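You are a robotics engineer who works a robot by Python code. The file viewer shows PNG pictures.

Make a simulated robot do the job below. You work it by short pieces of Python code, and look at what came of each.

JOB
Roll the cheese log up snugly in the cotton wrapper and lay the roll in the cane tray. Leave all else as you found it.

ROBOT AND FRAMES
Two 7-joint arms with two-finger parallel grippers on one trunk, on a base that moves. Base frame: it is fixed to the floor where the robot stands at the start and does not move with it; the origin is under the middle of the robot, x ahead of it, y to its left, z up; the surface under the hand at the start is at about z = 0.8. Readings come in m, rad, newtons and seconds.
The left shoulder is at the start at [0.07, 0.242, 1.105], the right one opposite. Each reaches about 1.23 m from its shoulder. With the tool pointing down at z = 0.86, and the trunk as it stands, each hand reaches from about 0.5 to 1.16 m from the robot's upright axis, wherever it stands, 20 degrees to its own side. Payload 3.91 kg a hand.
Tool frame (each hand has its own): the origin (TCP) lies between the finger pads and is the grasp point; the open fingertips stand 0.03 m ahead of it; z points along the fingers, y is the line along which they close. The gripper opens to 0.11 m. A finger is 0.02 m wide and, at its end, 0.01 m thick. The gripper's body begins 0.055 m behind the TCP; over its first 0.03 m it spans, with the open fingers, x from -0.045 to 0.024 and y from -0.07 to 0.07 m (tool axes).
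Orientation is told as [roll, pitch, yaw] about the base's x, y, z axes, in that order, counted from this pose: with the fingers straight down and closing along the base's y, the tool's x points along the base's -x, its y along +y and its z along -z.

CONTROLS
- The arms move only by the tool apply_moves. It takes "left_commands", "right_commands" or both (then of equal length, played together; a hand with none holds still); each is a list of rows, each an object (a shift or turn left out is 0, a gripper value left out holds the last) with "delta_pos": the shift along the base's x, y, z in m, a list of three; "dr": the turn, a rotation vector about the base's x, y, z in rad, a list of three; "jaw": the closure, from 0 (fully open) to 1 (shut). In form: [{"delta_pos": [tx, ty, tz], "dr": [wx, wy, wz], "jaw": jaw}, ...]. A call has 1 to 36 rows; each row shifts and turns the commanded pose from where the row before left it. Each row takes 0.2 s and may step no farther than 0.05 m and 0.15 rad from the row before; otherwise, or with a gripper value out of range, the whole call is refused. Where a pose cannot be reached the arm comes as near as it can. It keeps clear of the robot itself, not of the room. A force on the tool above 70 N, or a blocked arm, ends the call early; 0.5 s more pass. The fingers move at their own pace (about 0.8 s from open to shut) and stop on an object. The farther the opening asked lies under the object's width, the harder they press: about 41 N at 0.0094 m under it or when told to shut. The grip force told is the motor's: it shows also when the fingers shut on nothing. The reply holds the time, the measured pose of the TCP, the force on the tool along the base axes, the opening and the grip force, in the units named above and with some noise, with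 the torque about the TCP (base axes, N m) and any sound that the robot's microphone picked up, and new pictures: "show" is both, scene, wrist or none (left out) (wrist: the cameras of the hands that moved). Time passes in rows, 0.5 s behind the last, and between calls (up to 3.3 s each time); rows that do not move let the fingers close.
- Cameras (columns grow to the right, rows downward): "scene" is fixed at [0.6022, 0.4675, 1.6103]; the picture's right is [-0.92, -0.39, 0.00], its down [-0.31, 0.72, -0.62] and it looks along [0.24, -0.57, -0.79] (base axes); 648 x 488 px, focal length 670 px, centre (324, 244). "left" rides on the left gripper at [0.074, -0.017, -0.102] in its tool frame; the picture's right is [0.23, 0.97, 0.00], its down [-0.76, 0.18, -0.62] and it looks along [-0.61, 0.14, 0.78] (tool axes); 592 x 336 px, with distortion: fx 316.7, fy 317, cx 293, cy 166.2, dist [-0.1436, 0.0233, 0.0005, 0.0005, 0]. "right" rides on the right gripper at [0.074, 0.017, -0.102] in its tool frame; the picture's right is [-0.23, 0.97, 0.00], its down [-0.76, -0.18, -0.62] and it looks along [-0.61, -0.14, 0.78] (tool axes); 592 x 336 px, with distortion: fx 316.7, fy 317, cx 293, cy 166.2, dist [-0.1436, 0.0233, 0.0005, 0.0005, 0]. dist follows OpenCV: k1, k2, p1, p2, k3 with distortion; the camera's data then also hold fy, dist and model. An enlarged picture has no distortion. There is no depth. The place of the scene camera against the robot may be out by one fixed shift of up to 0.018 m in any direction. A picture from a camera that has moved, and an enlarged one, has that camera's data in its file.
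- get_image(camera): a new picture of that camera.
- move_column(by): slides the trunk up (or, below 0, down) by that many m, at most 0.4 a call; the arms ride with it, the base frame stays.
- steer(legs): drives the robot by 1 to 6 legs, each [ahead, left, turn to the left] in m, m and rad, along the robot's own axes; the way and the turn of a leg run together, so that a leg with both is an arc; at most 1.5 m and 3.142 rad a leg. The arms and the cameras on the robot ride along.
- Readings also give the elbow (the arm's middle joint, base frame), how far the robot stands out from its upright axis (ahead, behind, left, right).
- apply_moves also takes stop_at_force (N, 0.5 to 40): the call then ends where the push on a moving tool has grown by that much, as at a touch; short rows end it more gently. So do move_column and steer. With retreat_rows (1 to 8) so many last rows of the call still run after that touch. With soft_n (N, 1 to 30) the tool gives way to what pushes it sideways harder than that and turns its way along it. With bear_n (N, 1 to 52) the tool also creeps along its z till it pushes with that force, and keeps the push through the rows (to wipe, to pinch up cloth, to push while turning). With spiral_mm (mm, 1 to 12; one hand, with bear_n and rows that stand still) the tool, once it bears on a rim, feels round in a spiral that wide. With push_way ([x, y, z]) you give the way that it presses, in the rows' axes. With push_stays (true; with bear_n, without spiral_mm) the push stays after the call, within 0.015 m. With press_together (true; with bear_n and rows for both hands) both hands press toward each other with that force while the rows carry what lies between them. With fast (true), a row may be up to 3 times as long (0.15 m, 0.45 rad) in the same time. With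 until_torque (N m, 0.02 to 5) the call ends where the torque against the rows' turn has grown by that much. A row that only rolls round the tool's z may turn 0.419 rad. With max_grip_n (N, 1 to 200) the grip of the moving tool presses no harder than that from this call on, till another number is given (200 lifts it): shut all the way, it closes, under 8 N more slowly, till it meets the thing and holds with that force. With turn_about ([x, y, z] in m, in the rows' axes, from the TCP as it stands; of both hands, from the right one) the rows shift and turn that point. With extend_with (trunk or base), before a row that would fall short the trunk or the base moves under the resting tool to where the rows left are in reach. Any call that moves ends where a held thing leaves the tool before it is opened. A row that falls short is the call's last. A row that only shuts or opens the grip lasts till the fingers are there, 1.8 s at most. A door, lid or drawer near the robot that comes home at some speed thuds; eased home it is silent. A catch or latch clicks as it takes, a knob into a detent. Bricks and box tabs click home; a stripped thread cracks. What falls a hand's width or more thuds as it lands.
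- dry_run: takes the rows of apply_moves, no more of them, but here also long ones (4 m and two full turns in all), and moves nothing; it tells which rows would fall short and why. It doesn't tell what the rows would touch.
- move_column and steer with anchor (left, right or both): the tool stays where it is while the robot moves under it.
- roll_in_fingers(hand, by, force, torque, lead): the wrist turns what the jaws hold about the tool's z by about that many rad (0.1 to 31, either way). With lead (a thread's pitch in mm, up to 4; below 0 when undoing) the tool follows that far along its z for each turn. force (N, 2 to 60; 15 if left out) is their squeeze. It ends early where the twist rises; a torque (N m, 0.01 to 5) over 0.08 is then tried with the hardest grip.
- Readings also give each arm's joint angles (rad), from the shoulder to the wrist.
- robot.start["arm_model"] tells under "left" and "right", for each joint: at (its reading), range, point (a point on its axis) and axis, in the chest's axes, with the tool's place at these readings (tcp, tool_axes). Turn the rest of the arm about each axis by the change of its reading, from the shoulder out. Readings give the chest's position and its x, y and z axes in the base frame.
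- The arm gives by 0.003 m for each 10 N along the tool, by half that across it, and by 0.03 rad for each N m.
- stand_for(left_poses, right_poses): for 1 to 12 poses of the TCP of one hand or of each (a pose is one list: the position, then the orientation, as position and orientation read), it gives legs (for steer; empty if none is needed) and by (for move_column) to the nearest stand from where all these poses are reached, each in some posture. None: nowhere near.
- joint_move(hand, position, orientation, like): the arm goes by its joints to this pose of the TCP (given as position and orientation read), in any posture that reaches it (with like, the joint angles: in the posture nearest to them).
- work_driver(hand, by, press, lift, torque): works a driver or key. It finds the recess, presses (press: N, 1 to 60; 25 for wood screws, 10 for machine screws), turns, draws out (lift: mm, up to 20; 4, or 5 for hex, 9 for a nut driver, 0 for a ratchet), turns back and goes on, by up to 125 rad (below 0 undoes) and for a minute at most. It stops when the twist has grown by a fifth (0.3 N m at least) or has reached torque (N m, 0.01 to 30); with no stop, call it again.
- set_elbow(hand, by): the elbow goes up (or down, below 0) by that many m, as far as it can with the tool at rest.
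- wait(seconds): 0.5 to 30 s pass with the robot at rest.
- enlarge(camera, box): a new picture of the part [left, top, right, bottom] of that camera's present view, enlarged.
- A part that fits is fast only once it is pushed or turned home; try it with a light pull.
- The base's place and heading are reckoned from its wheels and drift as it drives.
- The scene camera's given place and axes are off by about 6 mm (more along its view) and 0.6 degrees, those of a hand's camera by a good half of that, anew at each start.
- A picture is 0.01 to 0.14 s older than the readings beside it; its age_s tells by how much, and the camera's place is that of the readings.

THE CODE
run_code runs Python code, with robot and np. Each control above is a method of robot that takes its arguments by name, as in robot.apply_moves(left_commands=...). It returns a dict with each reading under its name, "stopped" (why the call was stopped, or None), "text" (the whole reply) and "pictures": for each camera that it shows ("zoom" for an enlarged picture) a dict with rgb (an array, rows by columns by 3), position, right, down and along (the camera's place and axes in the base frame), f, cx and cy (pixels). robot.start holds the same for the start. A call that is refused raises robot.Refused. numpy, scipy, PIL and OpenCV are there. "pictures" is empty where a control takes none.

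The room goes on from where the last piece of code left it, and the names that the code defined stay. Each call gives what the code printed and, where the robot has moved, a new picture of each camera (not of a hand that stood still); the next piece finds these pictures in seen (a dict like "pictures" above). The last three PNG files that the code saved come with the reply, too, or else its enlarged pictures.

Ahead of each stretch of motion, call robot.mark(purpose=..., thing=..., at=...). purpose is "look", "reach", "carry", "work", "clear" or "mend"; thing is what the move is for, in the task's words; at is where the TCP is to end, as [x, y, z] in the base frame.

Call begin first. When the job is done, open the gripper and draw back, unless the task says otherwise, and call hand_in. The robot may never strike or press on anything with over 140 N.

Request:
begin()

```text
The code runs in /workdir/runs/start0.
t: 0.0
left_position: [0.6263, 0.3511, 1.0533]
left_orientation: [0.0, 0.001, 0.001]
left_ft_force: [0.8, -0.7, 0.3]
left_ft_torque: [0.01, 0.0, -0.03]
left_gripper_width: 0.1098
left_grip_force: 0.1
left_joint angles: [1.321, 1.121, -0.963, 2.121, 1.674, -1.948, 0.986]
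left_elbow: [0.3309, 0.7165, 1.0598]
right_position: [0.8164, -0.3482, 1.0179]
right_orientation: [-0.001, 0.002, 0.002]
right_ft_force: [0.2, 1.1, -0.8]
right_ft_torque: [0.02, 0.02, 0.0]
right_gripper_width: 0.1102
right_grip_force: 0.1
right_joint angles: [1.332, 0.871, -1.021, 1.677, -1.7, 1.943, -2.403]
right_elbow: [0.4354, -0.6354, 1.0362]
trunk travel left (down, up): [-0.55, 0.39]
robot x, y, heading: [0.0002, -0.0007, -0.002]
stands out: [0.882, 0.27, 0.811, 0.733]
chest position: [0.0101, 0.0005, 1.1042]
chest axes: [[1.0, 0.0, -0.009], [0.0, 1.0, -0.0004], [0.009, 0.0004, 1.0]]
at 0 s; pictures: scene, right, left
```

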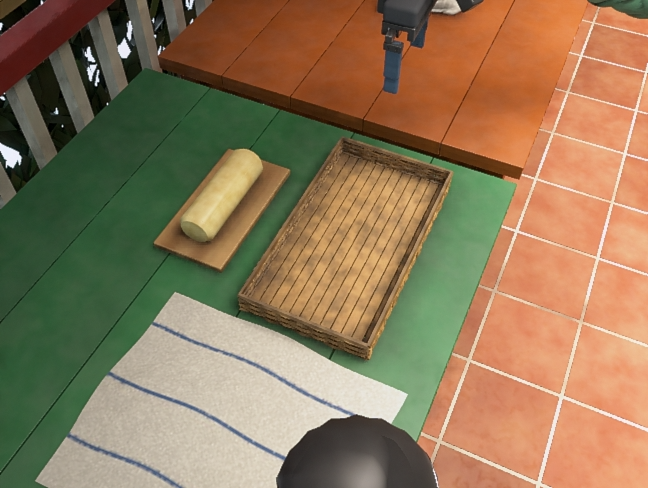

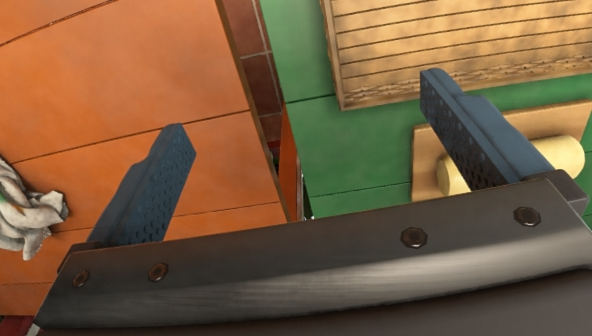

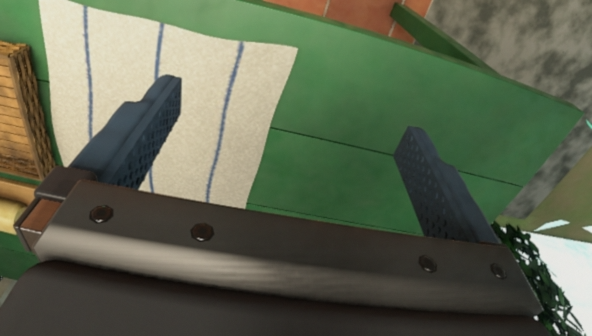

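```python
import numpy as np, cv2
from PIL import Image
print(robot.start.keys())
for k,p in robot.start['pictures'].items():
    print(k,{a:(b if a!='rgb' else b.shape) for a,b in p.items()})
print(robot.start['arm_model'])
S0=robot.start['pictures']
def up(p,name,s=2):
    im=Image.fromarray(p['rgb'].astype(np.uint8)); im=im.resize((im.width*s,im.height*s),Image.LANCZOS); im.save(name)
up(S0['scene'],'s.png',2)
up(S0['left'],'l.png',2)
up(S0['right'],'r.png',2)
```

```text
dict_keys(['stopped', 'text', 't', 'left_position', 'left_orientation', 'left_ft_force', 'left_ft_torque', 'left_gripper_width', 'left_grip_force', 'left_joint angles', 'left_elbow', 'right_position', 'right_orientation', 'right_ft_force', 'right_ft_torque', 'right_gripper_width', 'right_grip_force', 'right_joint angles', 'right_elbow', 'trunk travel left (down, up)', 'robot x, y, heading', 'stands out', 'chest position', 'chest axes', 'pictures', 'arm_model'])
scene {'position': array([0.6022, 0.4675, 1.6103]), 'right': array([-0.9205, -0.3906,  0.    ]), 'down': array([-0.3067,  0.7227, -0.6193]), 'along': array([ 0.2419, -0.5701, -0.7851]), 'f': 670.4, 'cx': 324.0, 'cy': 244.0, 'age_s': 0.093, 'rgb': (488, 648, 3)}
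right {'position': array([ 0.7417, -0.3297,  1.1198]), 'right': array([ 0.2278,  0.9737, -0.0018]), 'down': array([ 0.7622, -0.1772,  0.6226]), 'along': array([ 0.6059, -0.1432, -0.7826]), 'f': 316.7, 'cx': 293.0, 'cy': 166.2, 'fy': 317.0, 'dist': array([-0.1436,  0.0233,  0.0005,  0.0005,  0.    ]), 'model': 'radial', 'age_s': 0.042, 'rgb': (336, 592, 3)}
left {'position': array([0.5526, 0.3331, 1.1563]), 'right': array([-0.2283,  0.9736, -0.    ]), 'down': array([0.7623, 0.1787, 0.622 ]), 'along': array([ 0.6055,  0.142 , -0.783 ]), 'f': 316.7, 'cx': 293.0, 'cy': 166.2, 'fy': 317.0, 'dist': array([-0.1436,  0.0233,  0.0005,  0.0005,  0.    ]), 'model': 'radial', 'age_s': 0.052, 'rgb': (336, 592, 3)}
{'left': {'at': [1.32104, 1.12015, -0.96307, 2.11988, 1.67307, -1.94849, 0.98576], 'range': [[-1.15192, 2.96706], [-0.40143, 2.56563], [-2.56563, 2.56563], [0.03491, 2.51327], [-2.86234, 2.86234], [-2.00713, 2.00713], [-3.00197, 3.00197]], 'point': [[0.06, 0.1554, 0.0014], [0.06, 0.242, 0.0014], [0.1287, 0.3881, -0.0154], [0.3205, 0.7156, -0.0405], [0.4315, 0.6134, 0.0237], [0.6038, 0.3503, 0.1515], [0.6047, 0.3504, 0.0965]], 'axis': [[0.0, -1.0, -0.0004], [0.2385, -0.0004, 0.9711], [-0.423, -0.9002, 0.1035], [0.3034, -0.2483, -0.9199], [-0.5076, 0.7749, -0.3766], [-0.8332, -0.5528, -0.0145], [-0.0168, -0.001, 0.9999]], 'slides': [False, False, False, False, False, False, False], 'tcp': [0.607, 0.3505, -0.0385], 'tool_axes': [[-0.9999, -0.0008, -0.0168], [-0.0008, 1.0, 0.001], [0.0168, 0.001, -0.9999]]}, 'right': {'at': [1.33238, 0.87144, -1.02014, 1.67779, -1.69925, 1.94255, -2.40349], 'range': [[-1.15192, 2.96706], [-0.40143, 2.56563], [-2.56563, 2.56563], [0.03491, 2.51327], [-2.86234, 2.86234], [-2.00713, 2.00713], [-3.00197, 3.00197]], 'point': [[0.06, -0.1563, 0.0012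], [0.06, -0.243, 0.0012], [0.1617, -0.3671, -0.0226], [0.427, -0.6364, -0.0648], [0.5622, -0.5623, -0.0088], [0.794, -0.3495, 0.1185], [0.795, -0.3495, 0.0635]], 'axis': [[0.0, -1.0, -0.0004], [-0.2275, 0.0004, -0.9738], [0.6269, -0.7652, -0.1468], [-0.196, -0.3372, 0.9208], [0.6828, 0.627, 0.375], [-0.6729, 0.7396, -0.0115], [0.0171, 0.0, -0.9999]], 'slides': [False, False, False, False, False, False, False], 'tcp': [0.7973, -0.3495, -0.0715], 'tool_axes': [[-0.9999, -0.0001, -0.0171], [-0.0001, 1.0, 0.0], [0.0171, 0.0, -0.9999]]}}
at 0 s; pictures: s.png, l.png, r.png
```

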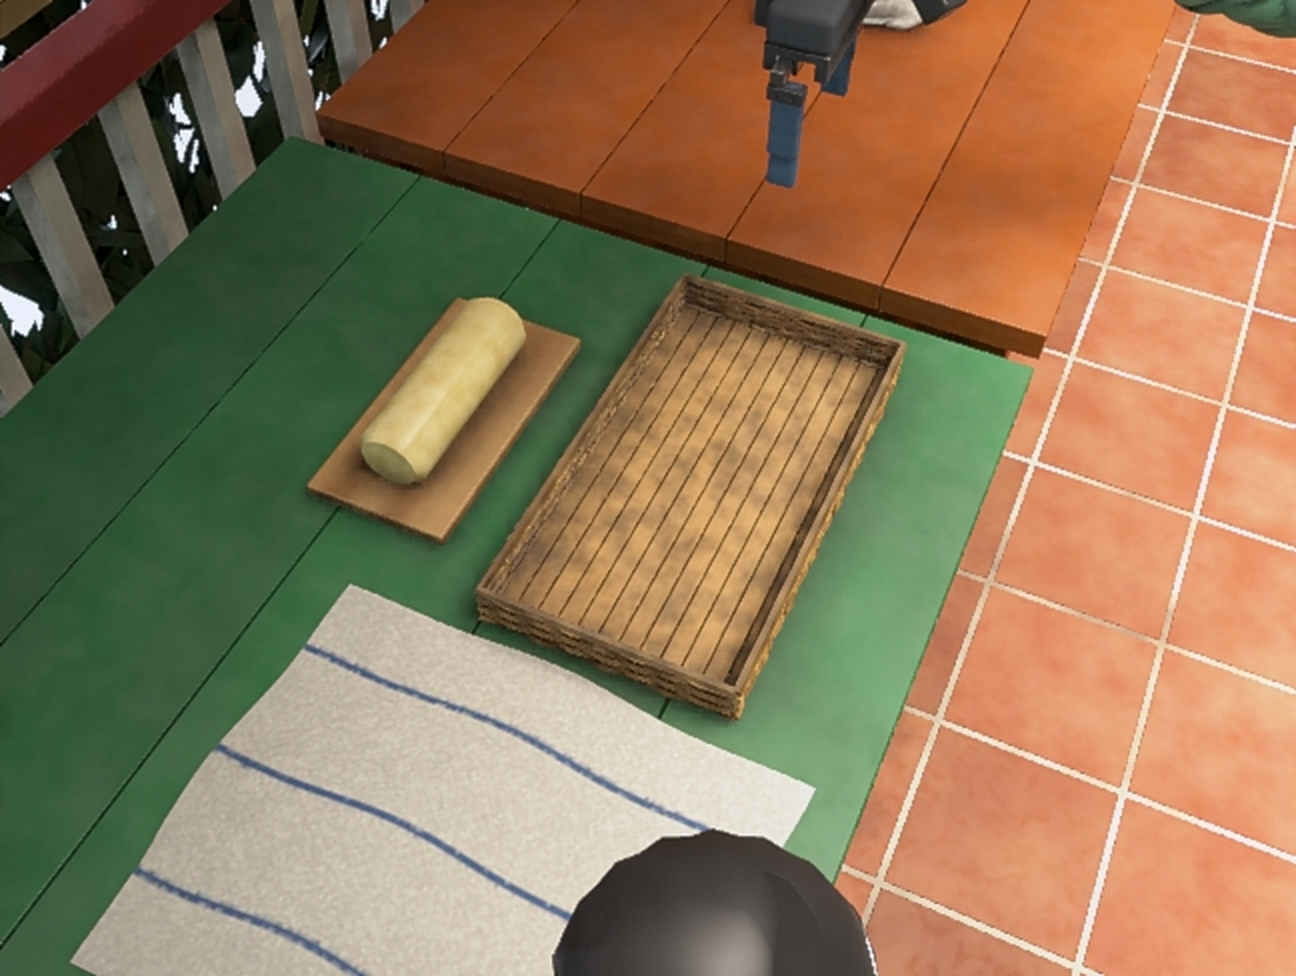

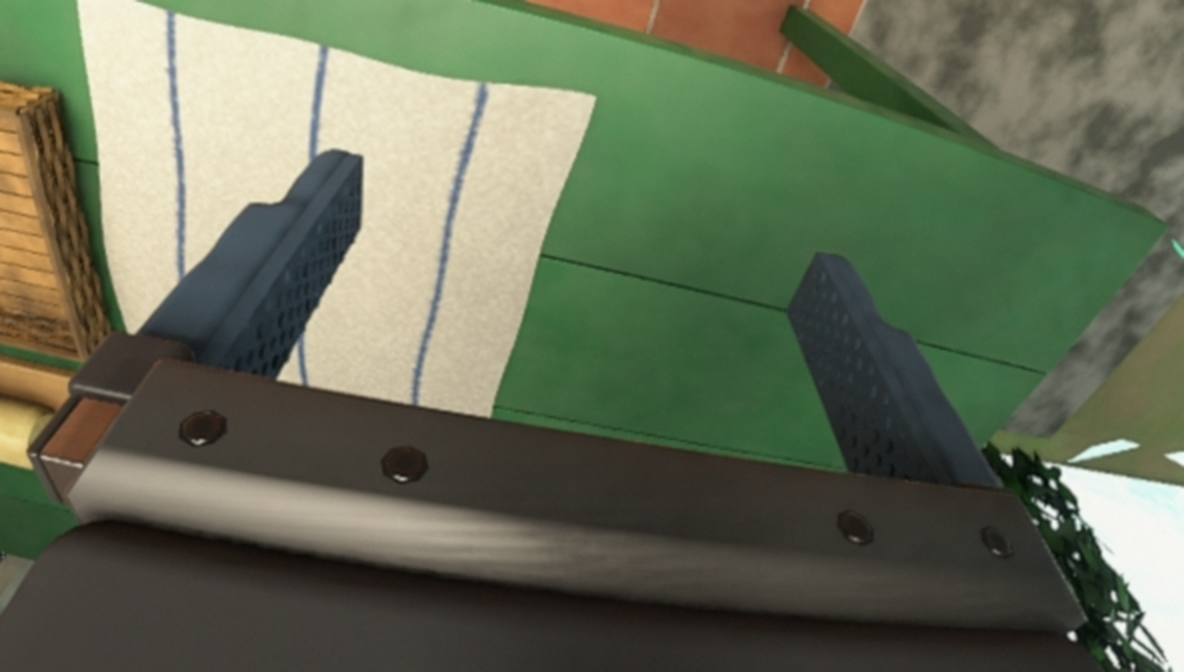

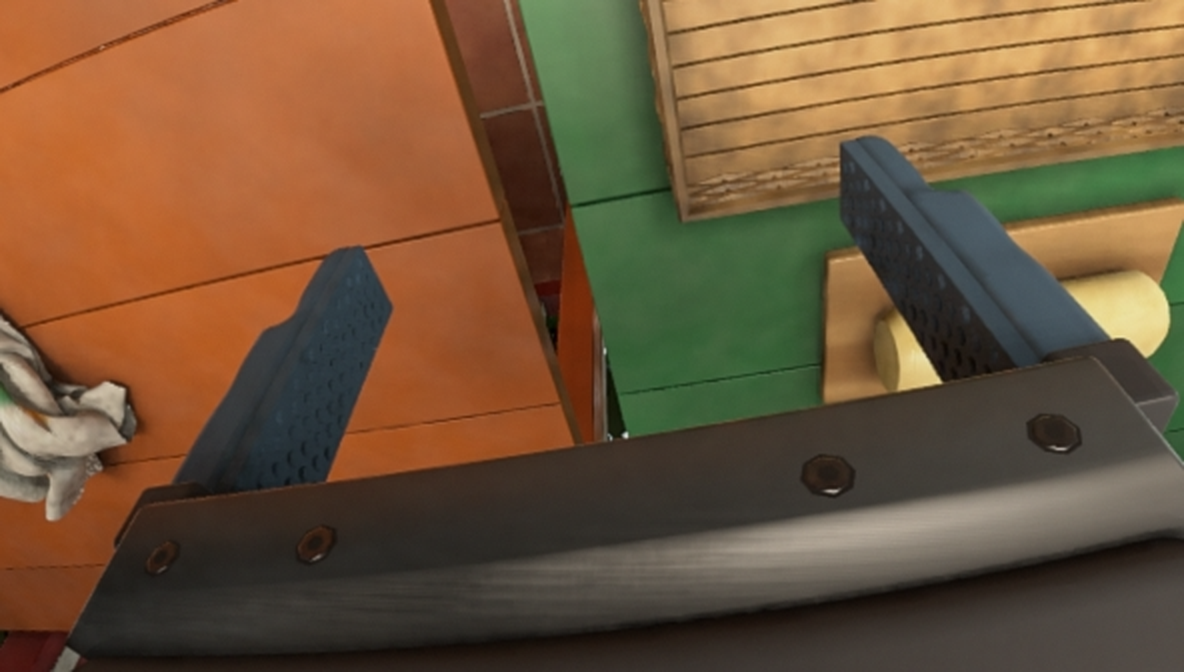

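```python
def ray(p,u,v):
    if 'dist' in p and p['dist'] is not None:
        K=np.array([[p['f'],0,p['cx']],[0,p.get('fy',p['f']),p['cy']],[0,0,1]])
        xy=cv2.undistortPointsIter(np.array([[[u,v]]],float),K,np.array(p['dist'],float),None,None,(3,100,1e-9))[0,0]
    else:
        xy=[(u-p['cx'])/p['f'],(v-p['cy'])/p.get('fy',p['f'])]
    d=p['along']+xy[0]*p['right']+xy[1]*p['down']
    return np.array(p['position']),d/np.linalg.norm(d)
def onz(p,u,v,z):
    o,d=ray(p,u,v); return o+d*(z-o[2])/d[2]
def proj(p,X):
    X=np.atleast_2d(np.array(X,float))-p['position']
    c=np.stack([X@p['right'],X@p['down'],X@p['along']],1)
    K=np.array([[p['f'],0,p['cx']],[0,p.get('fy',p['f']),p['cy']],[0,0,1]])
    dist=np.array(p['dist'],float) if p.get('dist') is not None else np.zeros(5)
    return cv2.projectPoints(c.reshape(-1,1,3),np.zeros(3),np.zeros(3),K,dist)[0][:,0]
def tri(*obs):
    A=np.zeros((3,3));b=np.zeros(3);R=[]
    for p,u,v in obs:
        o,d=ray(p,u,v);M=np.eye(3)-np.outer(d,d);A+=M;b+=M@o;R.append((o,M))
    X=np.linalg.solve(A,b)
    return X.round(4),[round(float(np.linalg.norm(M@(X-o))),4) for o,M in R]
np.set_printoptions(precision=4,suppress=True)
s,l,r=S0['scene'],S0['left'],S0['right']
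print('board far-right corner', tri((s,290,170.5),(r,414,127)))
print('board near corner', tri((s,221,270),(r,591,100)))
print('tray corner', tri((s,343,138),(r,342,111)))
print('tray corner nearcloth', tri((s,370,346),(l,12,55)))
print('cloth stripe2?')
for n,(u,v) in dict(c1=(176,292),c2=(408,395),c3=(35,481),st1=(152,324),st2=(108,373),st3=(68,435),tab1=(516,184),tab2=(146,68),tab3=(420,437)).items():
    print(n,onz(s,u,v,0.8),onz(s,u,v,0.76))
for n,(u,v) in dict(c4=(298,48),s3=(242,42),s2=(162,23),s1=(85,6),e=(246,208),tabc=(583,111)).items():
    print(n,onz(l,u,v,0.8),onz(l,u,v,0.76))
z1=robot.enlarge(camera='scene',box=[140,130,310,280])
z2=robot.enlarge(camera='scene',box=[20,260,430,488])
z3=robot.enlarge(camera='scene',box=[220,120,470,370])
```

```text
board far-right corner (array([ 0.9606, -0.2356,  0.8078]), [0.002, 0.002])
board near corner (array([ 0.9666, -0.0082,  0.81  ]), [0.0028, 0.0028])
tray corner (array([ 0.9015, -0.3169,  0.8361]), [0.0014, 0.0014])
tray corner nearcloth (array([0.7201, 0.0342, 0.8271]), [0.0005, 0.0005])
cloth stripe2?
c1 [1.0156 0.0453 0.8   ] [1.036  0.0245 0.76  ]
c2 [0.6526 0.0676 0.8   ] [0.6551 0.0479 0.76  ]
c3 [1.0302 0.3495 0.8   ] [1.0513 0.3437 0.76  ]
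st1 [1.0186 0.1056 0.8   ] [1.0392 0.0877 0.76  ]
st2 [1.0318 0.194  0.8   ] [1.0531 0.1805 0.76  ]
st3 [1.0286 0.2863 0.8   ] [1.0497 0.2773 0.76  ]
tab1 [ 0.6086 -0.3616  0.8   ] [ 0.6089 -0.4026  0.76  ]
tab2 [ 1.34   -0.3865  0.8   ] [ 1.3764 -0.4287  0.76  ]
tab3 [0.6205 0.1159 0.8   ] [0.6214 0.0986 0.76  ]
c4 [0.6614 0.3644 0.8   ] [0.6736 0.3679 0.76  ]
s3 [0.6685 0.3017 0.8   ] [0.6815 0.2981 0.76  ]
s2 [0.6647 0.2108 0.8   ] [0.6773 0.1971 0.76  ]
s1 [0.6597 0.1208 0.8   ] [0.6717 0.097  0.76  ]
e [0.9293 0.3435 0.8   ] [0.9716 0.3446 0.76  ]
tabc [0.6351 0.7782 0.8   ] [0.6444 0.8282 0.76  ]
at 0 s; pictures: 002_zoom.png, 003_zoom.png, 004_zoom.png
```

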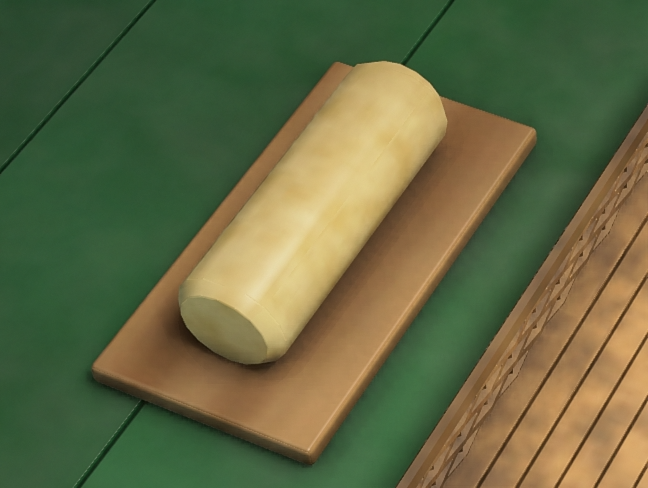

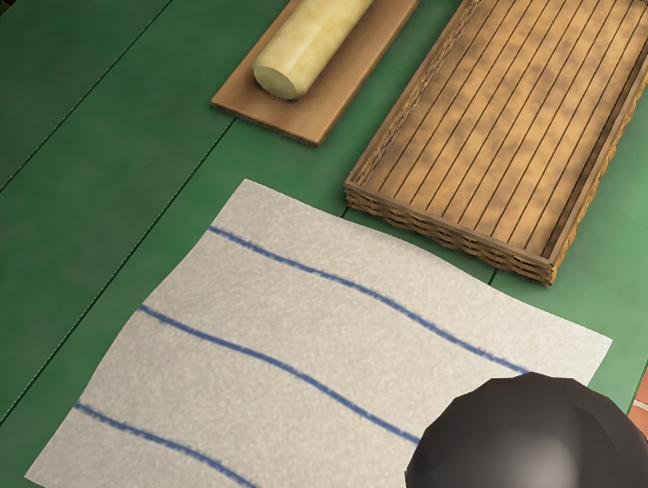

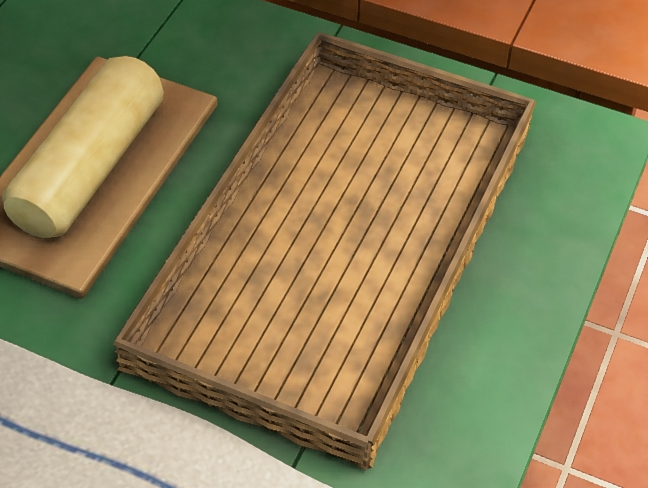

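```python
def ortho(p,z,x0=0.55,x1=1.2,y0=-0.42,y1=0.48,res=0.001,grid=True):
    xs=np.arange(x1,x0,-res);ys=np.arange(y1,y0,-res)
    X,Y=np.meshgrid(xs,ys,indexing='ij')
    P=np.stack([X,Y,np.full_like(X,z)],-1).reshape(-1,3)
    c=P-p['position'];cz=c@p['along'];a=(c@p['right'])/cz;b=(c@p['down'])/cz
    r2=a*a+b*b
    if p.get('dist') is not None:
        k1,k2,p1,p2,k3=p['dist'];f=1+k1*r2+k2*r2*r2
        a,b=a*f+2*p1*a*b+p2*(r2+2*a*a),b*f+p1*(r2+2*b*b)+2*p2*a*b
    u=a*p['f']+p['cx'];v=b*p.get('fy',p['f'])+p['cy']
    u[(cz<=0)|(r2>2.5)]=-10
    im=cv2.remap(p['rgb'].astype(np.uint8),u.reshape(X.shape).astype(np.float32),v.reshape(X.shape).astype(np.float32),cv2.INTER_CUBIC)
    im=np.ascontiguousarray(im)
    if grid:
        for x in np.arange(np.ceil(x0*20)/20,x1,0.05):
            i=int(round((x1-x)/res));ov=im.copy();cv2.line(ov,(0,i),(im.shape[1],i),(255,255,0),1);im=cv2.addWeighted(ov,0.3,im,0.7,0);cv2.putText(im,'%.2f'%x,(0,i-2),0,0.4,(255,255,0),1)
        for y in np.arange(np.ceil(y0*20)/20,y1,0.05):
            j=int(round((y1-y)/res));ov=im.copy();cv2.line(ov,(j,0),(j,im.shape[0]),(255,255,0),1);im=cv2.addWeighted(ov,0.3,im,0.7,0);cv2.putText(im,'%.2f'%y,(j+2,12),0,0.4,(255,255,0),1)
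    return im
def sv(im,n): Image.fromarray(im).save(n)
sv(ortho(s,0.8),'o1.png');sv(ortho(l,0.8),'o2.png');sv(ortho(r,0.8),'o3.png')
```

```text
at 0 s; pictures: o1.png, o2.png, o3.png
```

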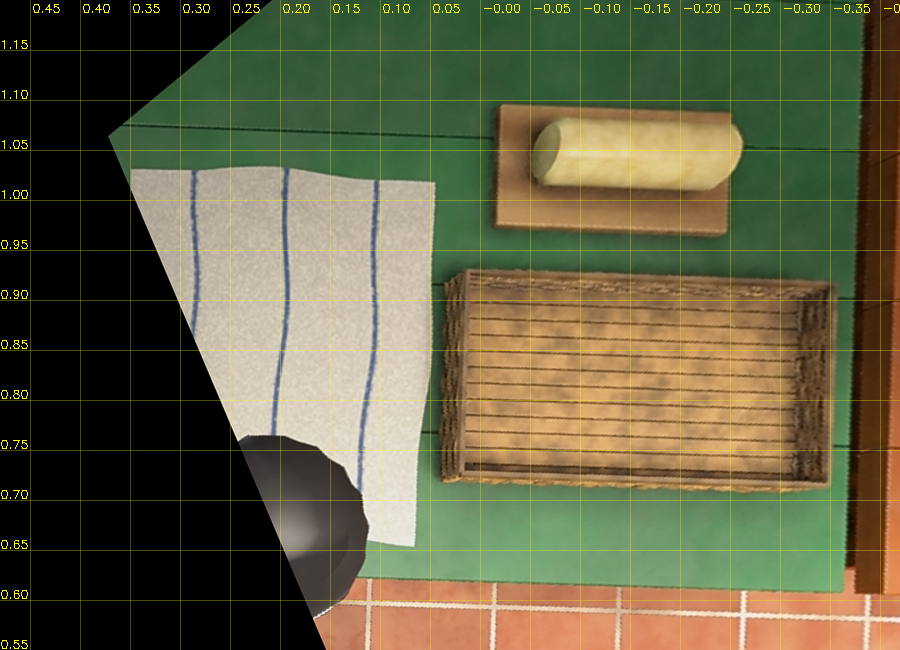

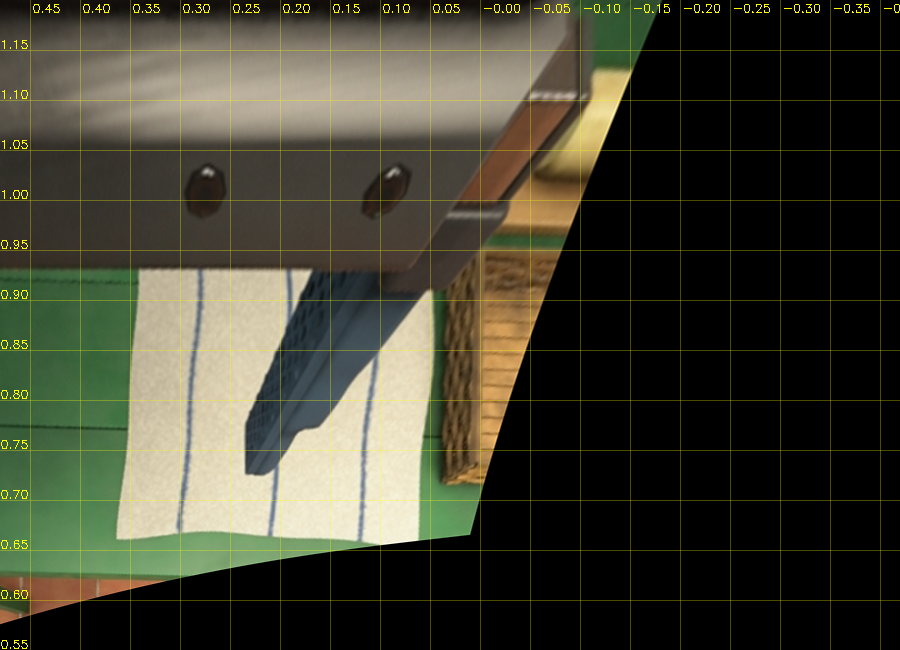

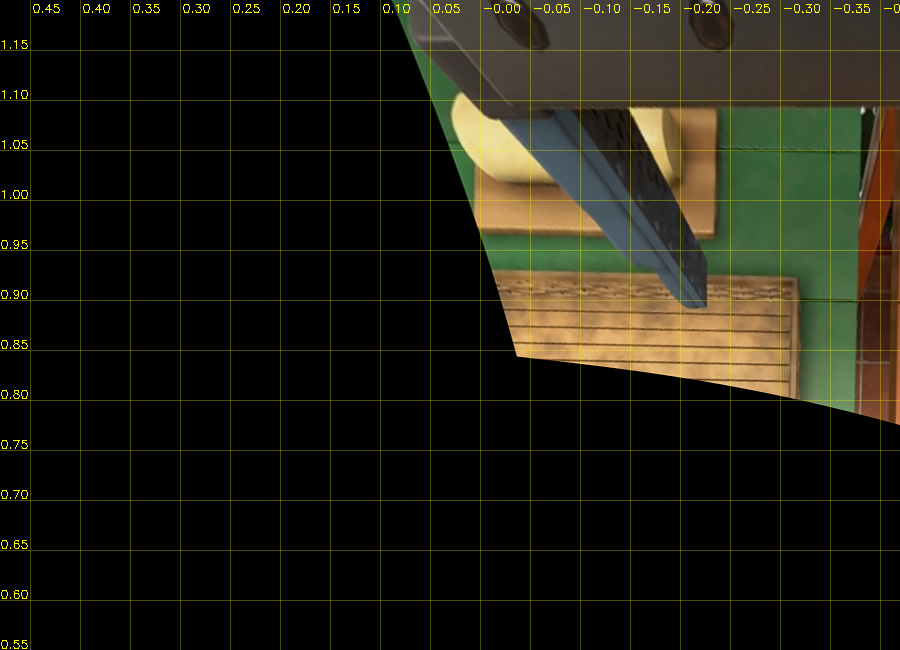

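```python
from scipy.optimize import least_squares
from scipy.spatial.transform import Rotation as Rot
zp=z1['pictures']['zoom']
print({a:(b if a!='rgb' else b.shape) for a,b in zp.items()})
def cylpts(c,yaw,R,L,n=48,ch=0.004):
    a=np.array([-np.sin(yaw),np.cos(yaw),0]);b=np.array([np.cos(yaw),np.sin(yaw),0]);k=np.array([0,0,1.])
    t=np.linspace(0,2*np.pi,n,endpoint=False);ring=np.outer(np.cos(t),b)+np.outer(np.sin(t),k)
    return np.vstack([c+a*sg*(L/2-ch)+R*ring for sg in(1,-1)]+[c+a*sg*L/2+(R-ch)*ring for sg in(1,-1)])
im=zp['rgb'].astype(np.uint8);hsv=cv2.cvtColor(im,cv2.COLOR_RGB2HSV)
m=((hsv[...,0]>=19)&(hsv[...,0]<=32)&(hsv[...,2]>85)).astype(np.uint8)
m=cv2.morphologyEx(m,cv2.MORPH_OPEN,np.ones((5,5),np.uint8))
cs=max(cv2.findContours(m,cv2.RETR_EXTERNAL,cv2.CHAIN_APPROX_NONE)[0],key=cv2.contourArea)
pts=cs[::6,0].astype(float)
def res(q):
    c=np.array([q[0],q[1],0.810+q[3]]);h=cv2.convexHull(proj(zp,cylpts(c,q[2],q[3],q[4])).astype(np.float32))
    return [cv2.pointPolygonTest(h,(float(u),float(v)),True) for u,v in pts]
f=least_squares(res,[1.03,-0.125,-0.03,0.028,0.16],diff_step=1e-3,x_scale=[.01,.01,.05,.005,.01],loss='soft_l1');print(f.x,np.std(f.fun))
q=f.x;c=np.array([q[0],q[1],0.810+q[3]])
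o=im.copy();cv2.drawContours(o,[cs],-1,(255,0,0),1);cv2.polylines(o,[cv2.convexHull(proj(zp,cylpts(c,q[2],q[3],q[4])).astype(np.int32))],True,(0,0,255),1);sv(o,'a.png')
o=cv2.resize(r['rgb'].astype(np.uint8),None,fx=2,fy=2,interpolation=cv2.INTER_CUBIC);cv2.polylines(o,[cv2.convexHull((2*proj(r,cylpts(c,q[2],q[3],q[4]))+.5).astype(np.int32))],True,(0,0,255),1);sv(o,'b.png')
import inspect
print([n for n in dir(robot) if not n.startswith('_')])
d=robot.dry_run(right_commands=[dict(delta_pos=[0.21,0.225,-0.07],dr=[0,0,-1.6]),dict(delta_pos=[0,0,-0.10]),dict(delta_pos=[0,0,0.06]),dict(delta_pos=[-0.15,0.32,0]),dict(delta_pos=[0,0,-0.07])])
print(d['text'])
```

```text
{'position': array([0.6022, 0.4675, 1.6103]), 'right': array([-0.9205, -0.3906,  0.    ]), 'down': array([-0.3067,  0.7227, -0.6193]), 'along': array([ 0.2419, -0.5701, -0.7851]), 'f': 2181.0, 'cx': 646.1, 'cy': 370.9, 'age_s': 0.093, 'rgb': (488, 648, 3)}
[ 1.0244 -0.1237 -0.039   0.0278  0.1647] 1.032579883832883
['Refused', 'start']
every row is in reach
at 0 s; pictures: scene, a.png, b.png
```

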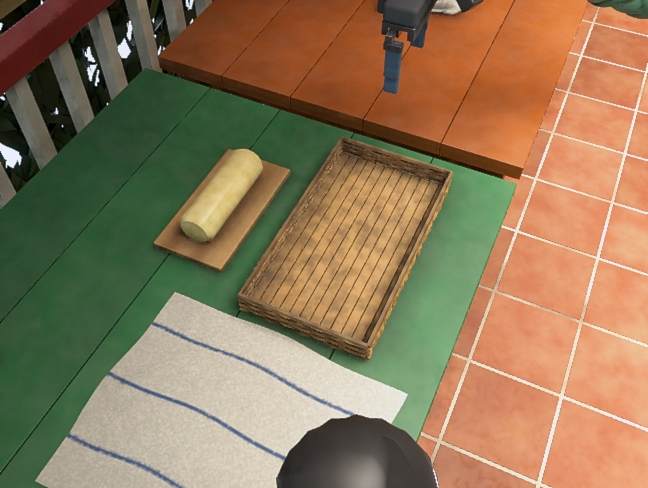

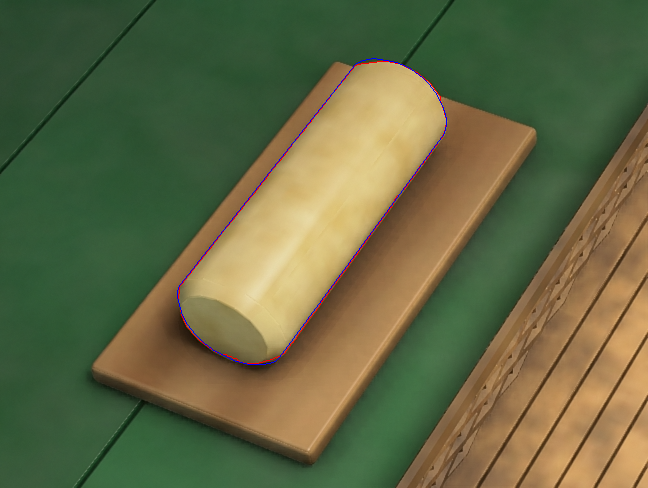

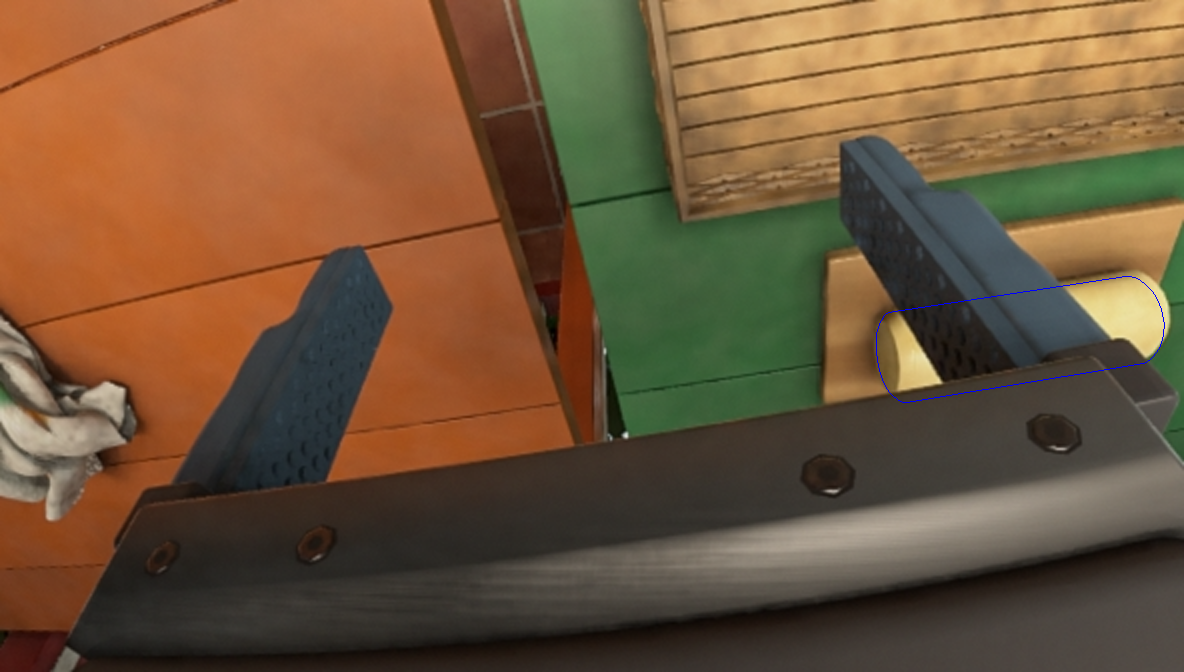

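```python
from scipy.spatial.transform import Slerp
from scipy.interpolate import PchipInterpolator
def RR(o): return Rot.from_euler('xyz',o)
def ori(yaw,tilt=0.,lean=0.):
    # yaw about z first, then tilt about the (turned) log axis, lean about the roll direction
    ax=np.array([-np.sin(YAW),np.cos(YAW),0]);bx=np.array([np.cos(YAW),np.sin(YAW),0])
    return Rot.from_rotvec(tilt*ax)*Rot.from_rotvec(lean*bx)*Rot.from_euler('z',yaw+YAW)
YAW=-0.037
last=robot.start
CMD={h:(np.array(last[h+'_position']),RR(last[h+'_orientation'])) for h in('left','right')}
def sync(res,hands=('left','right')):
    for h in hands: CMD[h]=(np.array(res[h+'_position']),RR(res[h+'_orientation']))
def path(h,wps,n=None,step=0.035,rstep=0.12,ease=True,start=None):
    """wps: list of (pos,Rot or None). smooth path through them; returns list of poses"""
    p0,R0=start or CMD[h];P=[p0];Rs=[R0]
    for p,R in wps: P.append(np.array(p,float));Rs.append(R if R is not None else Rs[-1])
    d=[max(np.linalg.norm(P[i+1]-P[i])/step,(Rs[i+1]*Rs[i].inv()).magnitude()/rstep,1e-3) for i in range(len(P)-1)]
    T=np.r_[0,np.cumsum(d)]
    if n is None: n=int(np.ceil(T[-1]))+(2 if ease else 0)
    w=np.ones(n)
    if ease and n>=5: w[0]=w[-1]=0.4;w[1]=w[-2]=0.8
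    t=np.minimum(np.cumsum(w)/w.sum()*T[-1],T[-1])
    f=PchipInterpolator(T,np.array(P));sl=Slerp(T,Rot.concatenate(Rs))
    return [(f(x),sl(x)) for x in t]
def rows(h,poses,jaw=None,start=None):
    p,R=start or CMD[h];out=[]
    for i,(q,S) in enumerate(poses):
        row=dict(delta_pos=[float(x) for x in q-p],dr=[float(x) for x in (S*R.inv()).as_rotvec()])
        j=jaw[i] if isinstance(jaw,(list,tuple,np.ndarray)) else jaw
        if j is not None: row['jaw']=float(j)
        out.append(row);p,R=q,S
    return out
def rep(res):
    print('t',res['t'],'stopped',res['stopped'])
    for h in('left','right'):
        print(h,res[h+'_position'],res[h+'_orientation'],'F',res[h+'_ft_force'],'T',res[h+'_ft_torque'],'w',res[h+'_gripper_width'],'g',res[h+'_grip_force'],'q',res[h+'_joint angles'])
def go(left=None,right=None,lj=None,rj=None,quiet=False,**kw):
    global last
    a={}
    if left: a['left_commands']=rows('left',left,lj)
    if right: a['right_commands']=rows('right',right,rj)
    res=robot.apply_moves(**a,**kw);last=res
    for h,ps in(('left',left),('right',right)):
        if ps:
            if res['stopped']: sync(res,[h])
            else: CMD[h]=ps[-1]
    if not quiet: print(res['text'])
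    return res
def jw(w): return 1-w/0.11
H=np.pi/2
for yr,yl in((-H,-H),(-H,H),(H,-H)):
    Rp=[((1.0,0.11,0.95),ori(yr)),((1.0,0.11,0.83),ori(yr)),((0.97,0.11,0.92),ori(yr,-0.2)),((0.87,0.11,0.91),ori(yr,-0.5)),((0.82,0.11,0.86),ori(yr,-0.7))]
    Lp=[((p[0],0.29,p[2]),R*ori(yr).inv()*ori(yl)) for p,R in Rp]
    d=robot.dry_run(right_commands=rows('right',[(np.array(p),R) for p,R in Rp]),left_commands=rows('left',[(np.array(p),R) for p,R in Lp]))
    print(yr,yl,d['text'])
```

```text
-1.5707963267948966 -1.5707963267948966 every row is in reach
-1.5707963267948966 1.5707963267948966 every row is in reach
1.5707963267948966 -1.5707963267948966 right hand would fall short: row 1, 2, 3, 4, 5 (row 1: joint 7 at its end (1 is at the shoulder); short by 0.258 m and 0.803 rad; another posture of the arm reaches the last pose; with extend_with the robot looks for a place from which the rows are in reach)
at 0 s; pictures: scene
```

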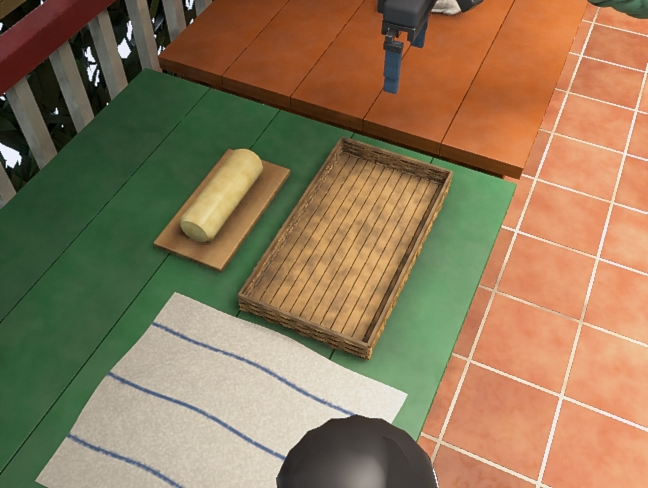

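```python
robot.mark(purpose='reach',thing='cheese log',at=[1.023,-0.123,0.85])
ps=path('right',[((0.97,-0.18,0.975),ori(-1.25)),((1.023,-0.123,0.915),ori(-H))],rstep=0.13)
res=go(right=ps,rj=jw(0.09))
```

```text
t: 4.2
left_position: [0.626, 0.3516, 1.0531]
left_orientation: [0.0, 0.001, 0.001]
left_ft_force: [0.4, 0.1, -0.1]
left_ft_torque: [-0.02, 0.0, 0.01]
left_gripper_width: 0.1098
left_grip_force: 0.0
left_joint angles: [1.326, 1.117, -0.962, 2.122, 1.679, -1.955, 0.993]
left_elbow: [0.3308, 0.7154, 1.0578]
right_position: [1.021, -0.1229, 0.9156]
right_orientation: [-0.003, -0.005, -1.607]
right_ft_force: [-0.3, -0.4, -1.0]
right_ft_torque: [0.03, 0.0, -0.03]
right_gripper_width: 0.09
right_grip_force: 0.0
right_joint angles: [1.494, 0.347, -1.372, 1.002, -1.731, 1.672, -0.895]
right_elbow: [0.5879, -0.3915, 1.0691]
right joints allow a turn about the tool's z of: [4.014, -2.094]
trunk travel left (down, up): [-0.55, 0.39]
robot x, y, heading: [0.0002, -0.0007, -0.002]
stands out: [1.082, 0.27, 0.812, 0.482]
chest position: [0.012, 0.0016, 1.1029]
chest axes: [[0.9999, 0.0001, -0.0104], [-0.0001, 1.0, -0.0023], [0.0104, 0.0023, 0.9999]]
at 4 s; pictures: scene, right
```

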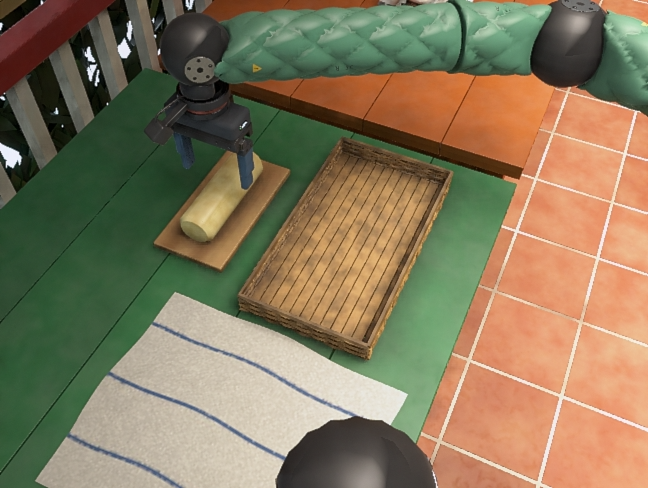

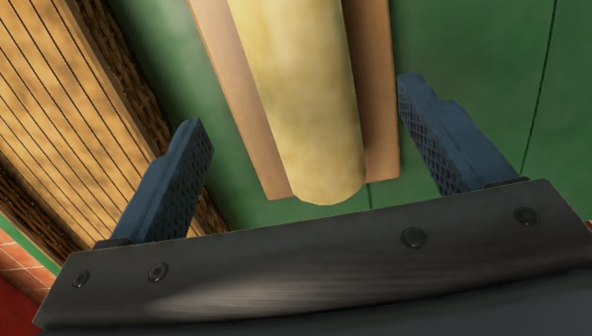

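```python
r1=seen['right']
def overlay(p,c,yaw,R,L,name,sc=2,extra=None):
    o=cv2.resize(p['rgb'].astype(np.uint8),None,fx=sc,fy=sc,interpolation=cv2.INTER_CUBIC)
    cv2.polylines(o,[cv2.convexHull((sc*(proj(p,cylpts(np.array(c),yaw,R,L))+.5)-.5).astype(np.int32))],True,(0,0,255),1)
    if extra is not None:
        for u,v in proj(p,extra): cv2.circle(o,(int(sc*(u+.5)),int(sc*(v+.5))),3,(255,0,0),-1)
    sv(o,name)
overlay(r1,c,q[2],q[3],q[4],'a.png')
print(tri((s,290,170.5),(r,414,127),(r1,268,200)))
print(tri((r,414,127),(r1,268,200)))
sv(ortho(r1,0.8385,0.92,1.12,-0.26,0.0,0.0004),'b.png')
```

```text
(array([ 0.9625, -0.2382,  0.8084]), [0.0014, 0.0049, 0.0057])
(array([ 0.9621, -0.2388,  0.8093]), [0.0052, 0.0052])
at 4 s; pictures: a.png, b.png
```

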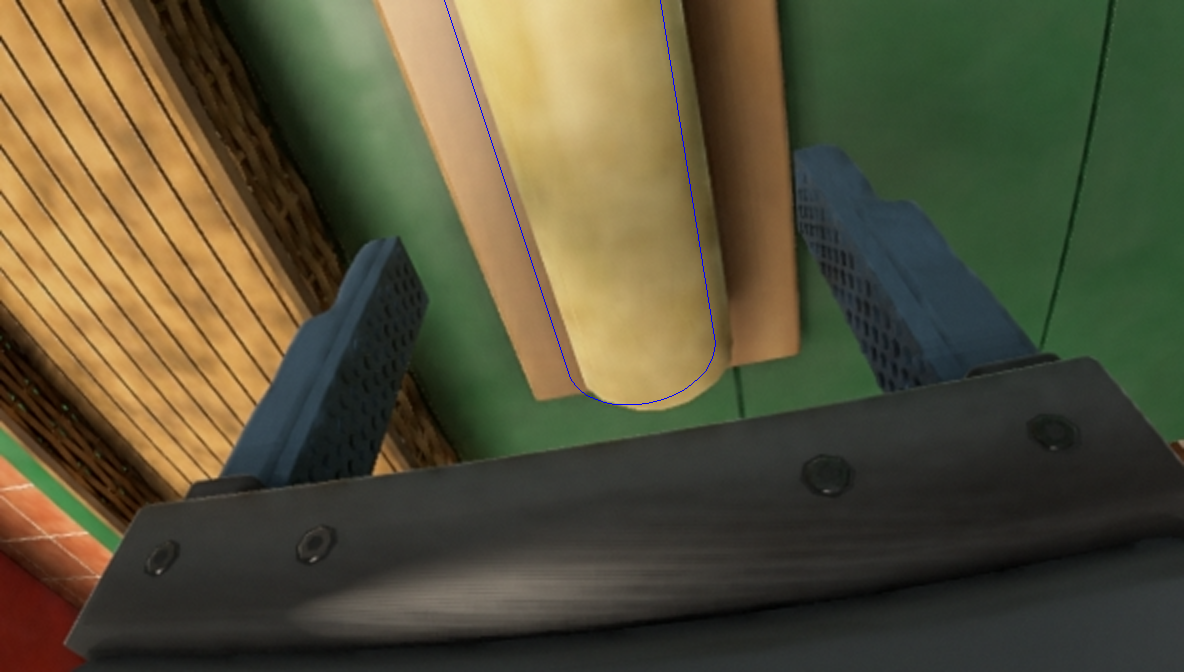

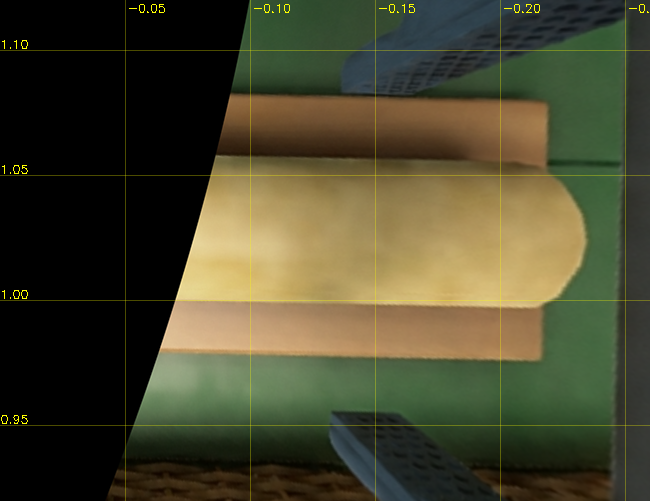

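```python
R0m=np.diag([-1.,1,-1])
def toolpts(res,h,P):
    return np.array(res[h+'_position'])+np.array(P)@(RR(res[h+'_orientation']).as_matrix()@R0m).T
def tips(w): return [[sx*0.01,sy*w/2,0.03] for sx in(1,-1) for sy in(1,-1)]
print(proj(r1,toolpts(res,'right',tips(0.09))))
print(proj(r,toolpts(robot.start,'right',tips(0.11))))
print(proj(l,toolpts(robot.start,'left',tips(0.11))))
zz=robot.enlarge(camera='right',box=[150,50,450,220])['pictures']['zoom']
o=cv2.resize(zz['rgb'].astype(np.uint8),None,fx=2,fy=2,interpolation=cv2.INTER_CUBIC)
for u,v in proj(zz,toolpts(res,'right',tips(0.09))): cv2.circle(o,(int(2*u+1),int(2*v+1)),3,(255,0,0),-1)
sv(o,'a.png')
zs=robot.enlarge(camera='scene',box=[150,110,290,215])['pictures']['zoom']
o=cv2.resize(zs['rgb'].astype(np.uint8),None,fx=2,fy=2,interpolation=cv2.INTER_CUBIC)
for u,v in proj(zs,toolpts(res,'right',tips(0.09))): cv2.circle(o,(int(2*u+1),int(2*v+1)),3,(255,0,0),-1)
sv(o,'b.png')
```

```text
[[382.6629  80.4111]
 [195.5103 120.271 ]
 [385.4576 118.2691]
 [210.8287 152.57  ]]
[[405.9921  77.859 ]
 [178.3365 126.3119]
 [407.1402 115.9791]
 [194.6342 157.7438]]
[[407.5237 123.2867]
 [180.1788  75.2152]
 [391.3382 154.9617]
 [179.0665 113.4241]]
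at 4 s; pictures: a.png, b.png
```

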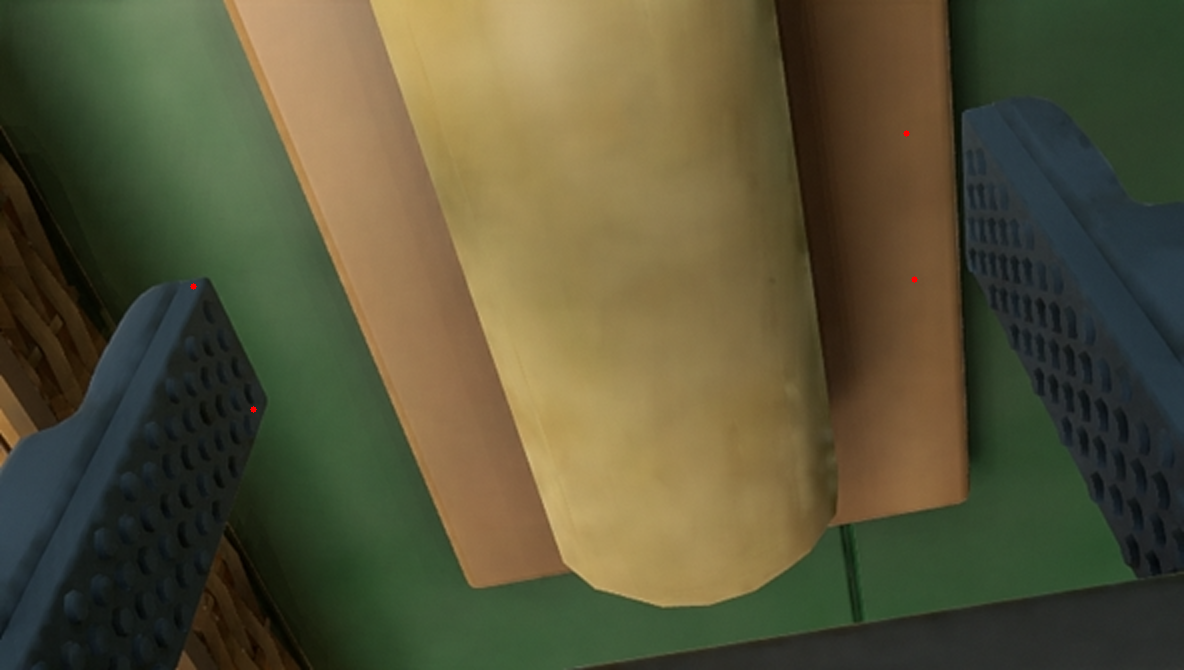

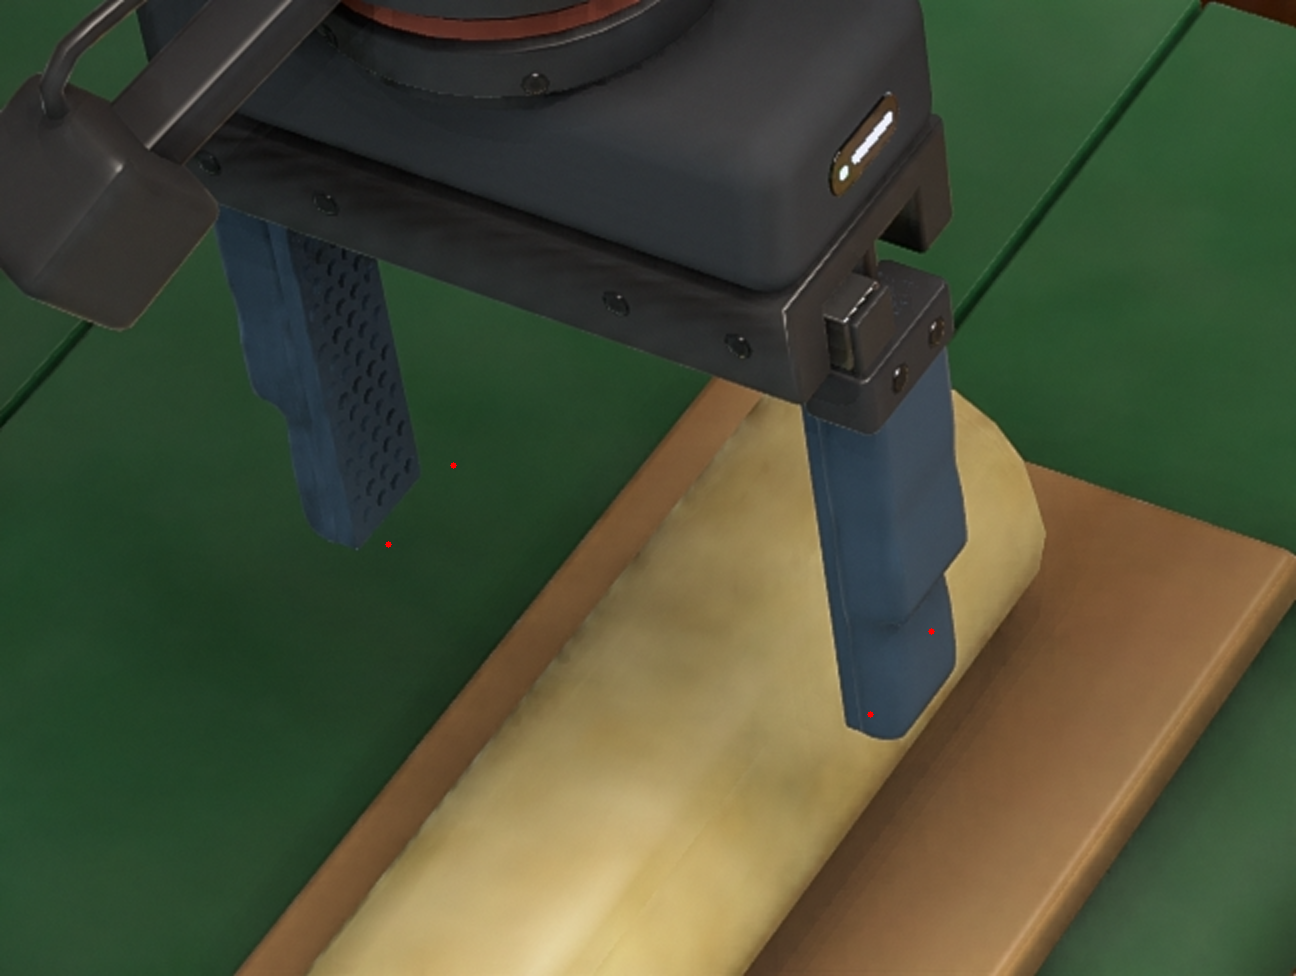

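```python
robot.mark(purpose='reach',thing='cheese log',at=[1.023,-0.123,0.849])
ps=path('right',[((1.023,-0.123,0.849),ori(-H))],n=5)
ps2=ps+[ps[-1]]
res=go(right=ps2,rj=[None,None,None,jw(0.075),jw(0.07),1.0],max_grip_n=15)
```

```text
t: 7.2
left_position: [0.6261, 0.3533, 1.0527]
left_orientation: [0.0, 0.001, 0.003]
left_ft_force: [0.2, 0.1, 0.4]
left_ft_torque: [0.02, -0.01, 0.01]
left_gripper_width: 0.1098
left_grip_force: 0.2
left_joint angles: [1.326, 1.117, -0.962, 2.122, 1.679, -1.955, 0.993]
left_elbow: [0.3308, 0.7154, 1.0578]
right_position: [1.0202, -0.1231, 0.851]
right_orientation: [-0.003, -0.003, -1.607]
right_ft_force: [1.1, 2.4, 1.0]
right_ft_torque: [-0.02, 0.04, 0.02]
right_gripper_width: 0.0594
right_grip_force: 12.3
right_joint angles: [1.435, 0.347, -1.393, 0.997, -1.752, 1.604, -0.901]
right_elbow: [0.5855, -0.3915, 1.0377]
right joints allow a turn about the tool's z of: [4.014, -2.094]
trunk travel left (down, up): [-0.55, 0.39]
robot x, y, heading: [0.0002, -0.0007, -0.002]
stands out: [1.078, 0.27, 0.813, 0.481]
chest position: [0.012, 0.0019, 1.1029]
chest axes: [[0.9999, 0.0001, -0.0104], [-0.0002, 1.0, -0.0026], [0.0104, 0.0026, 0.9999]]
at 7 s; pictures: scene, right
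```

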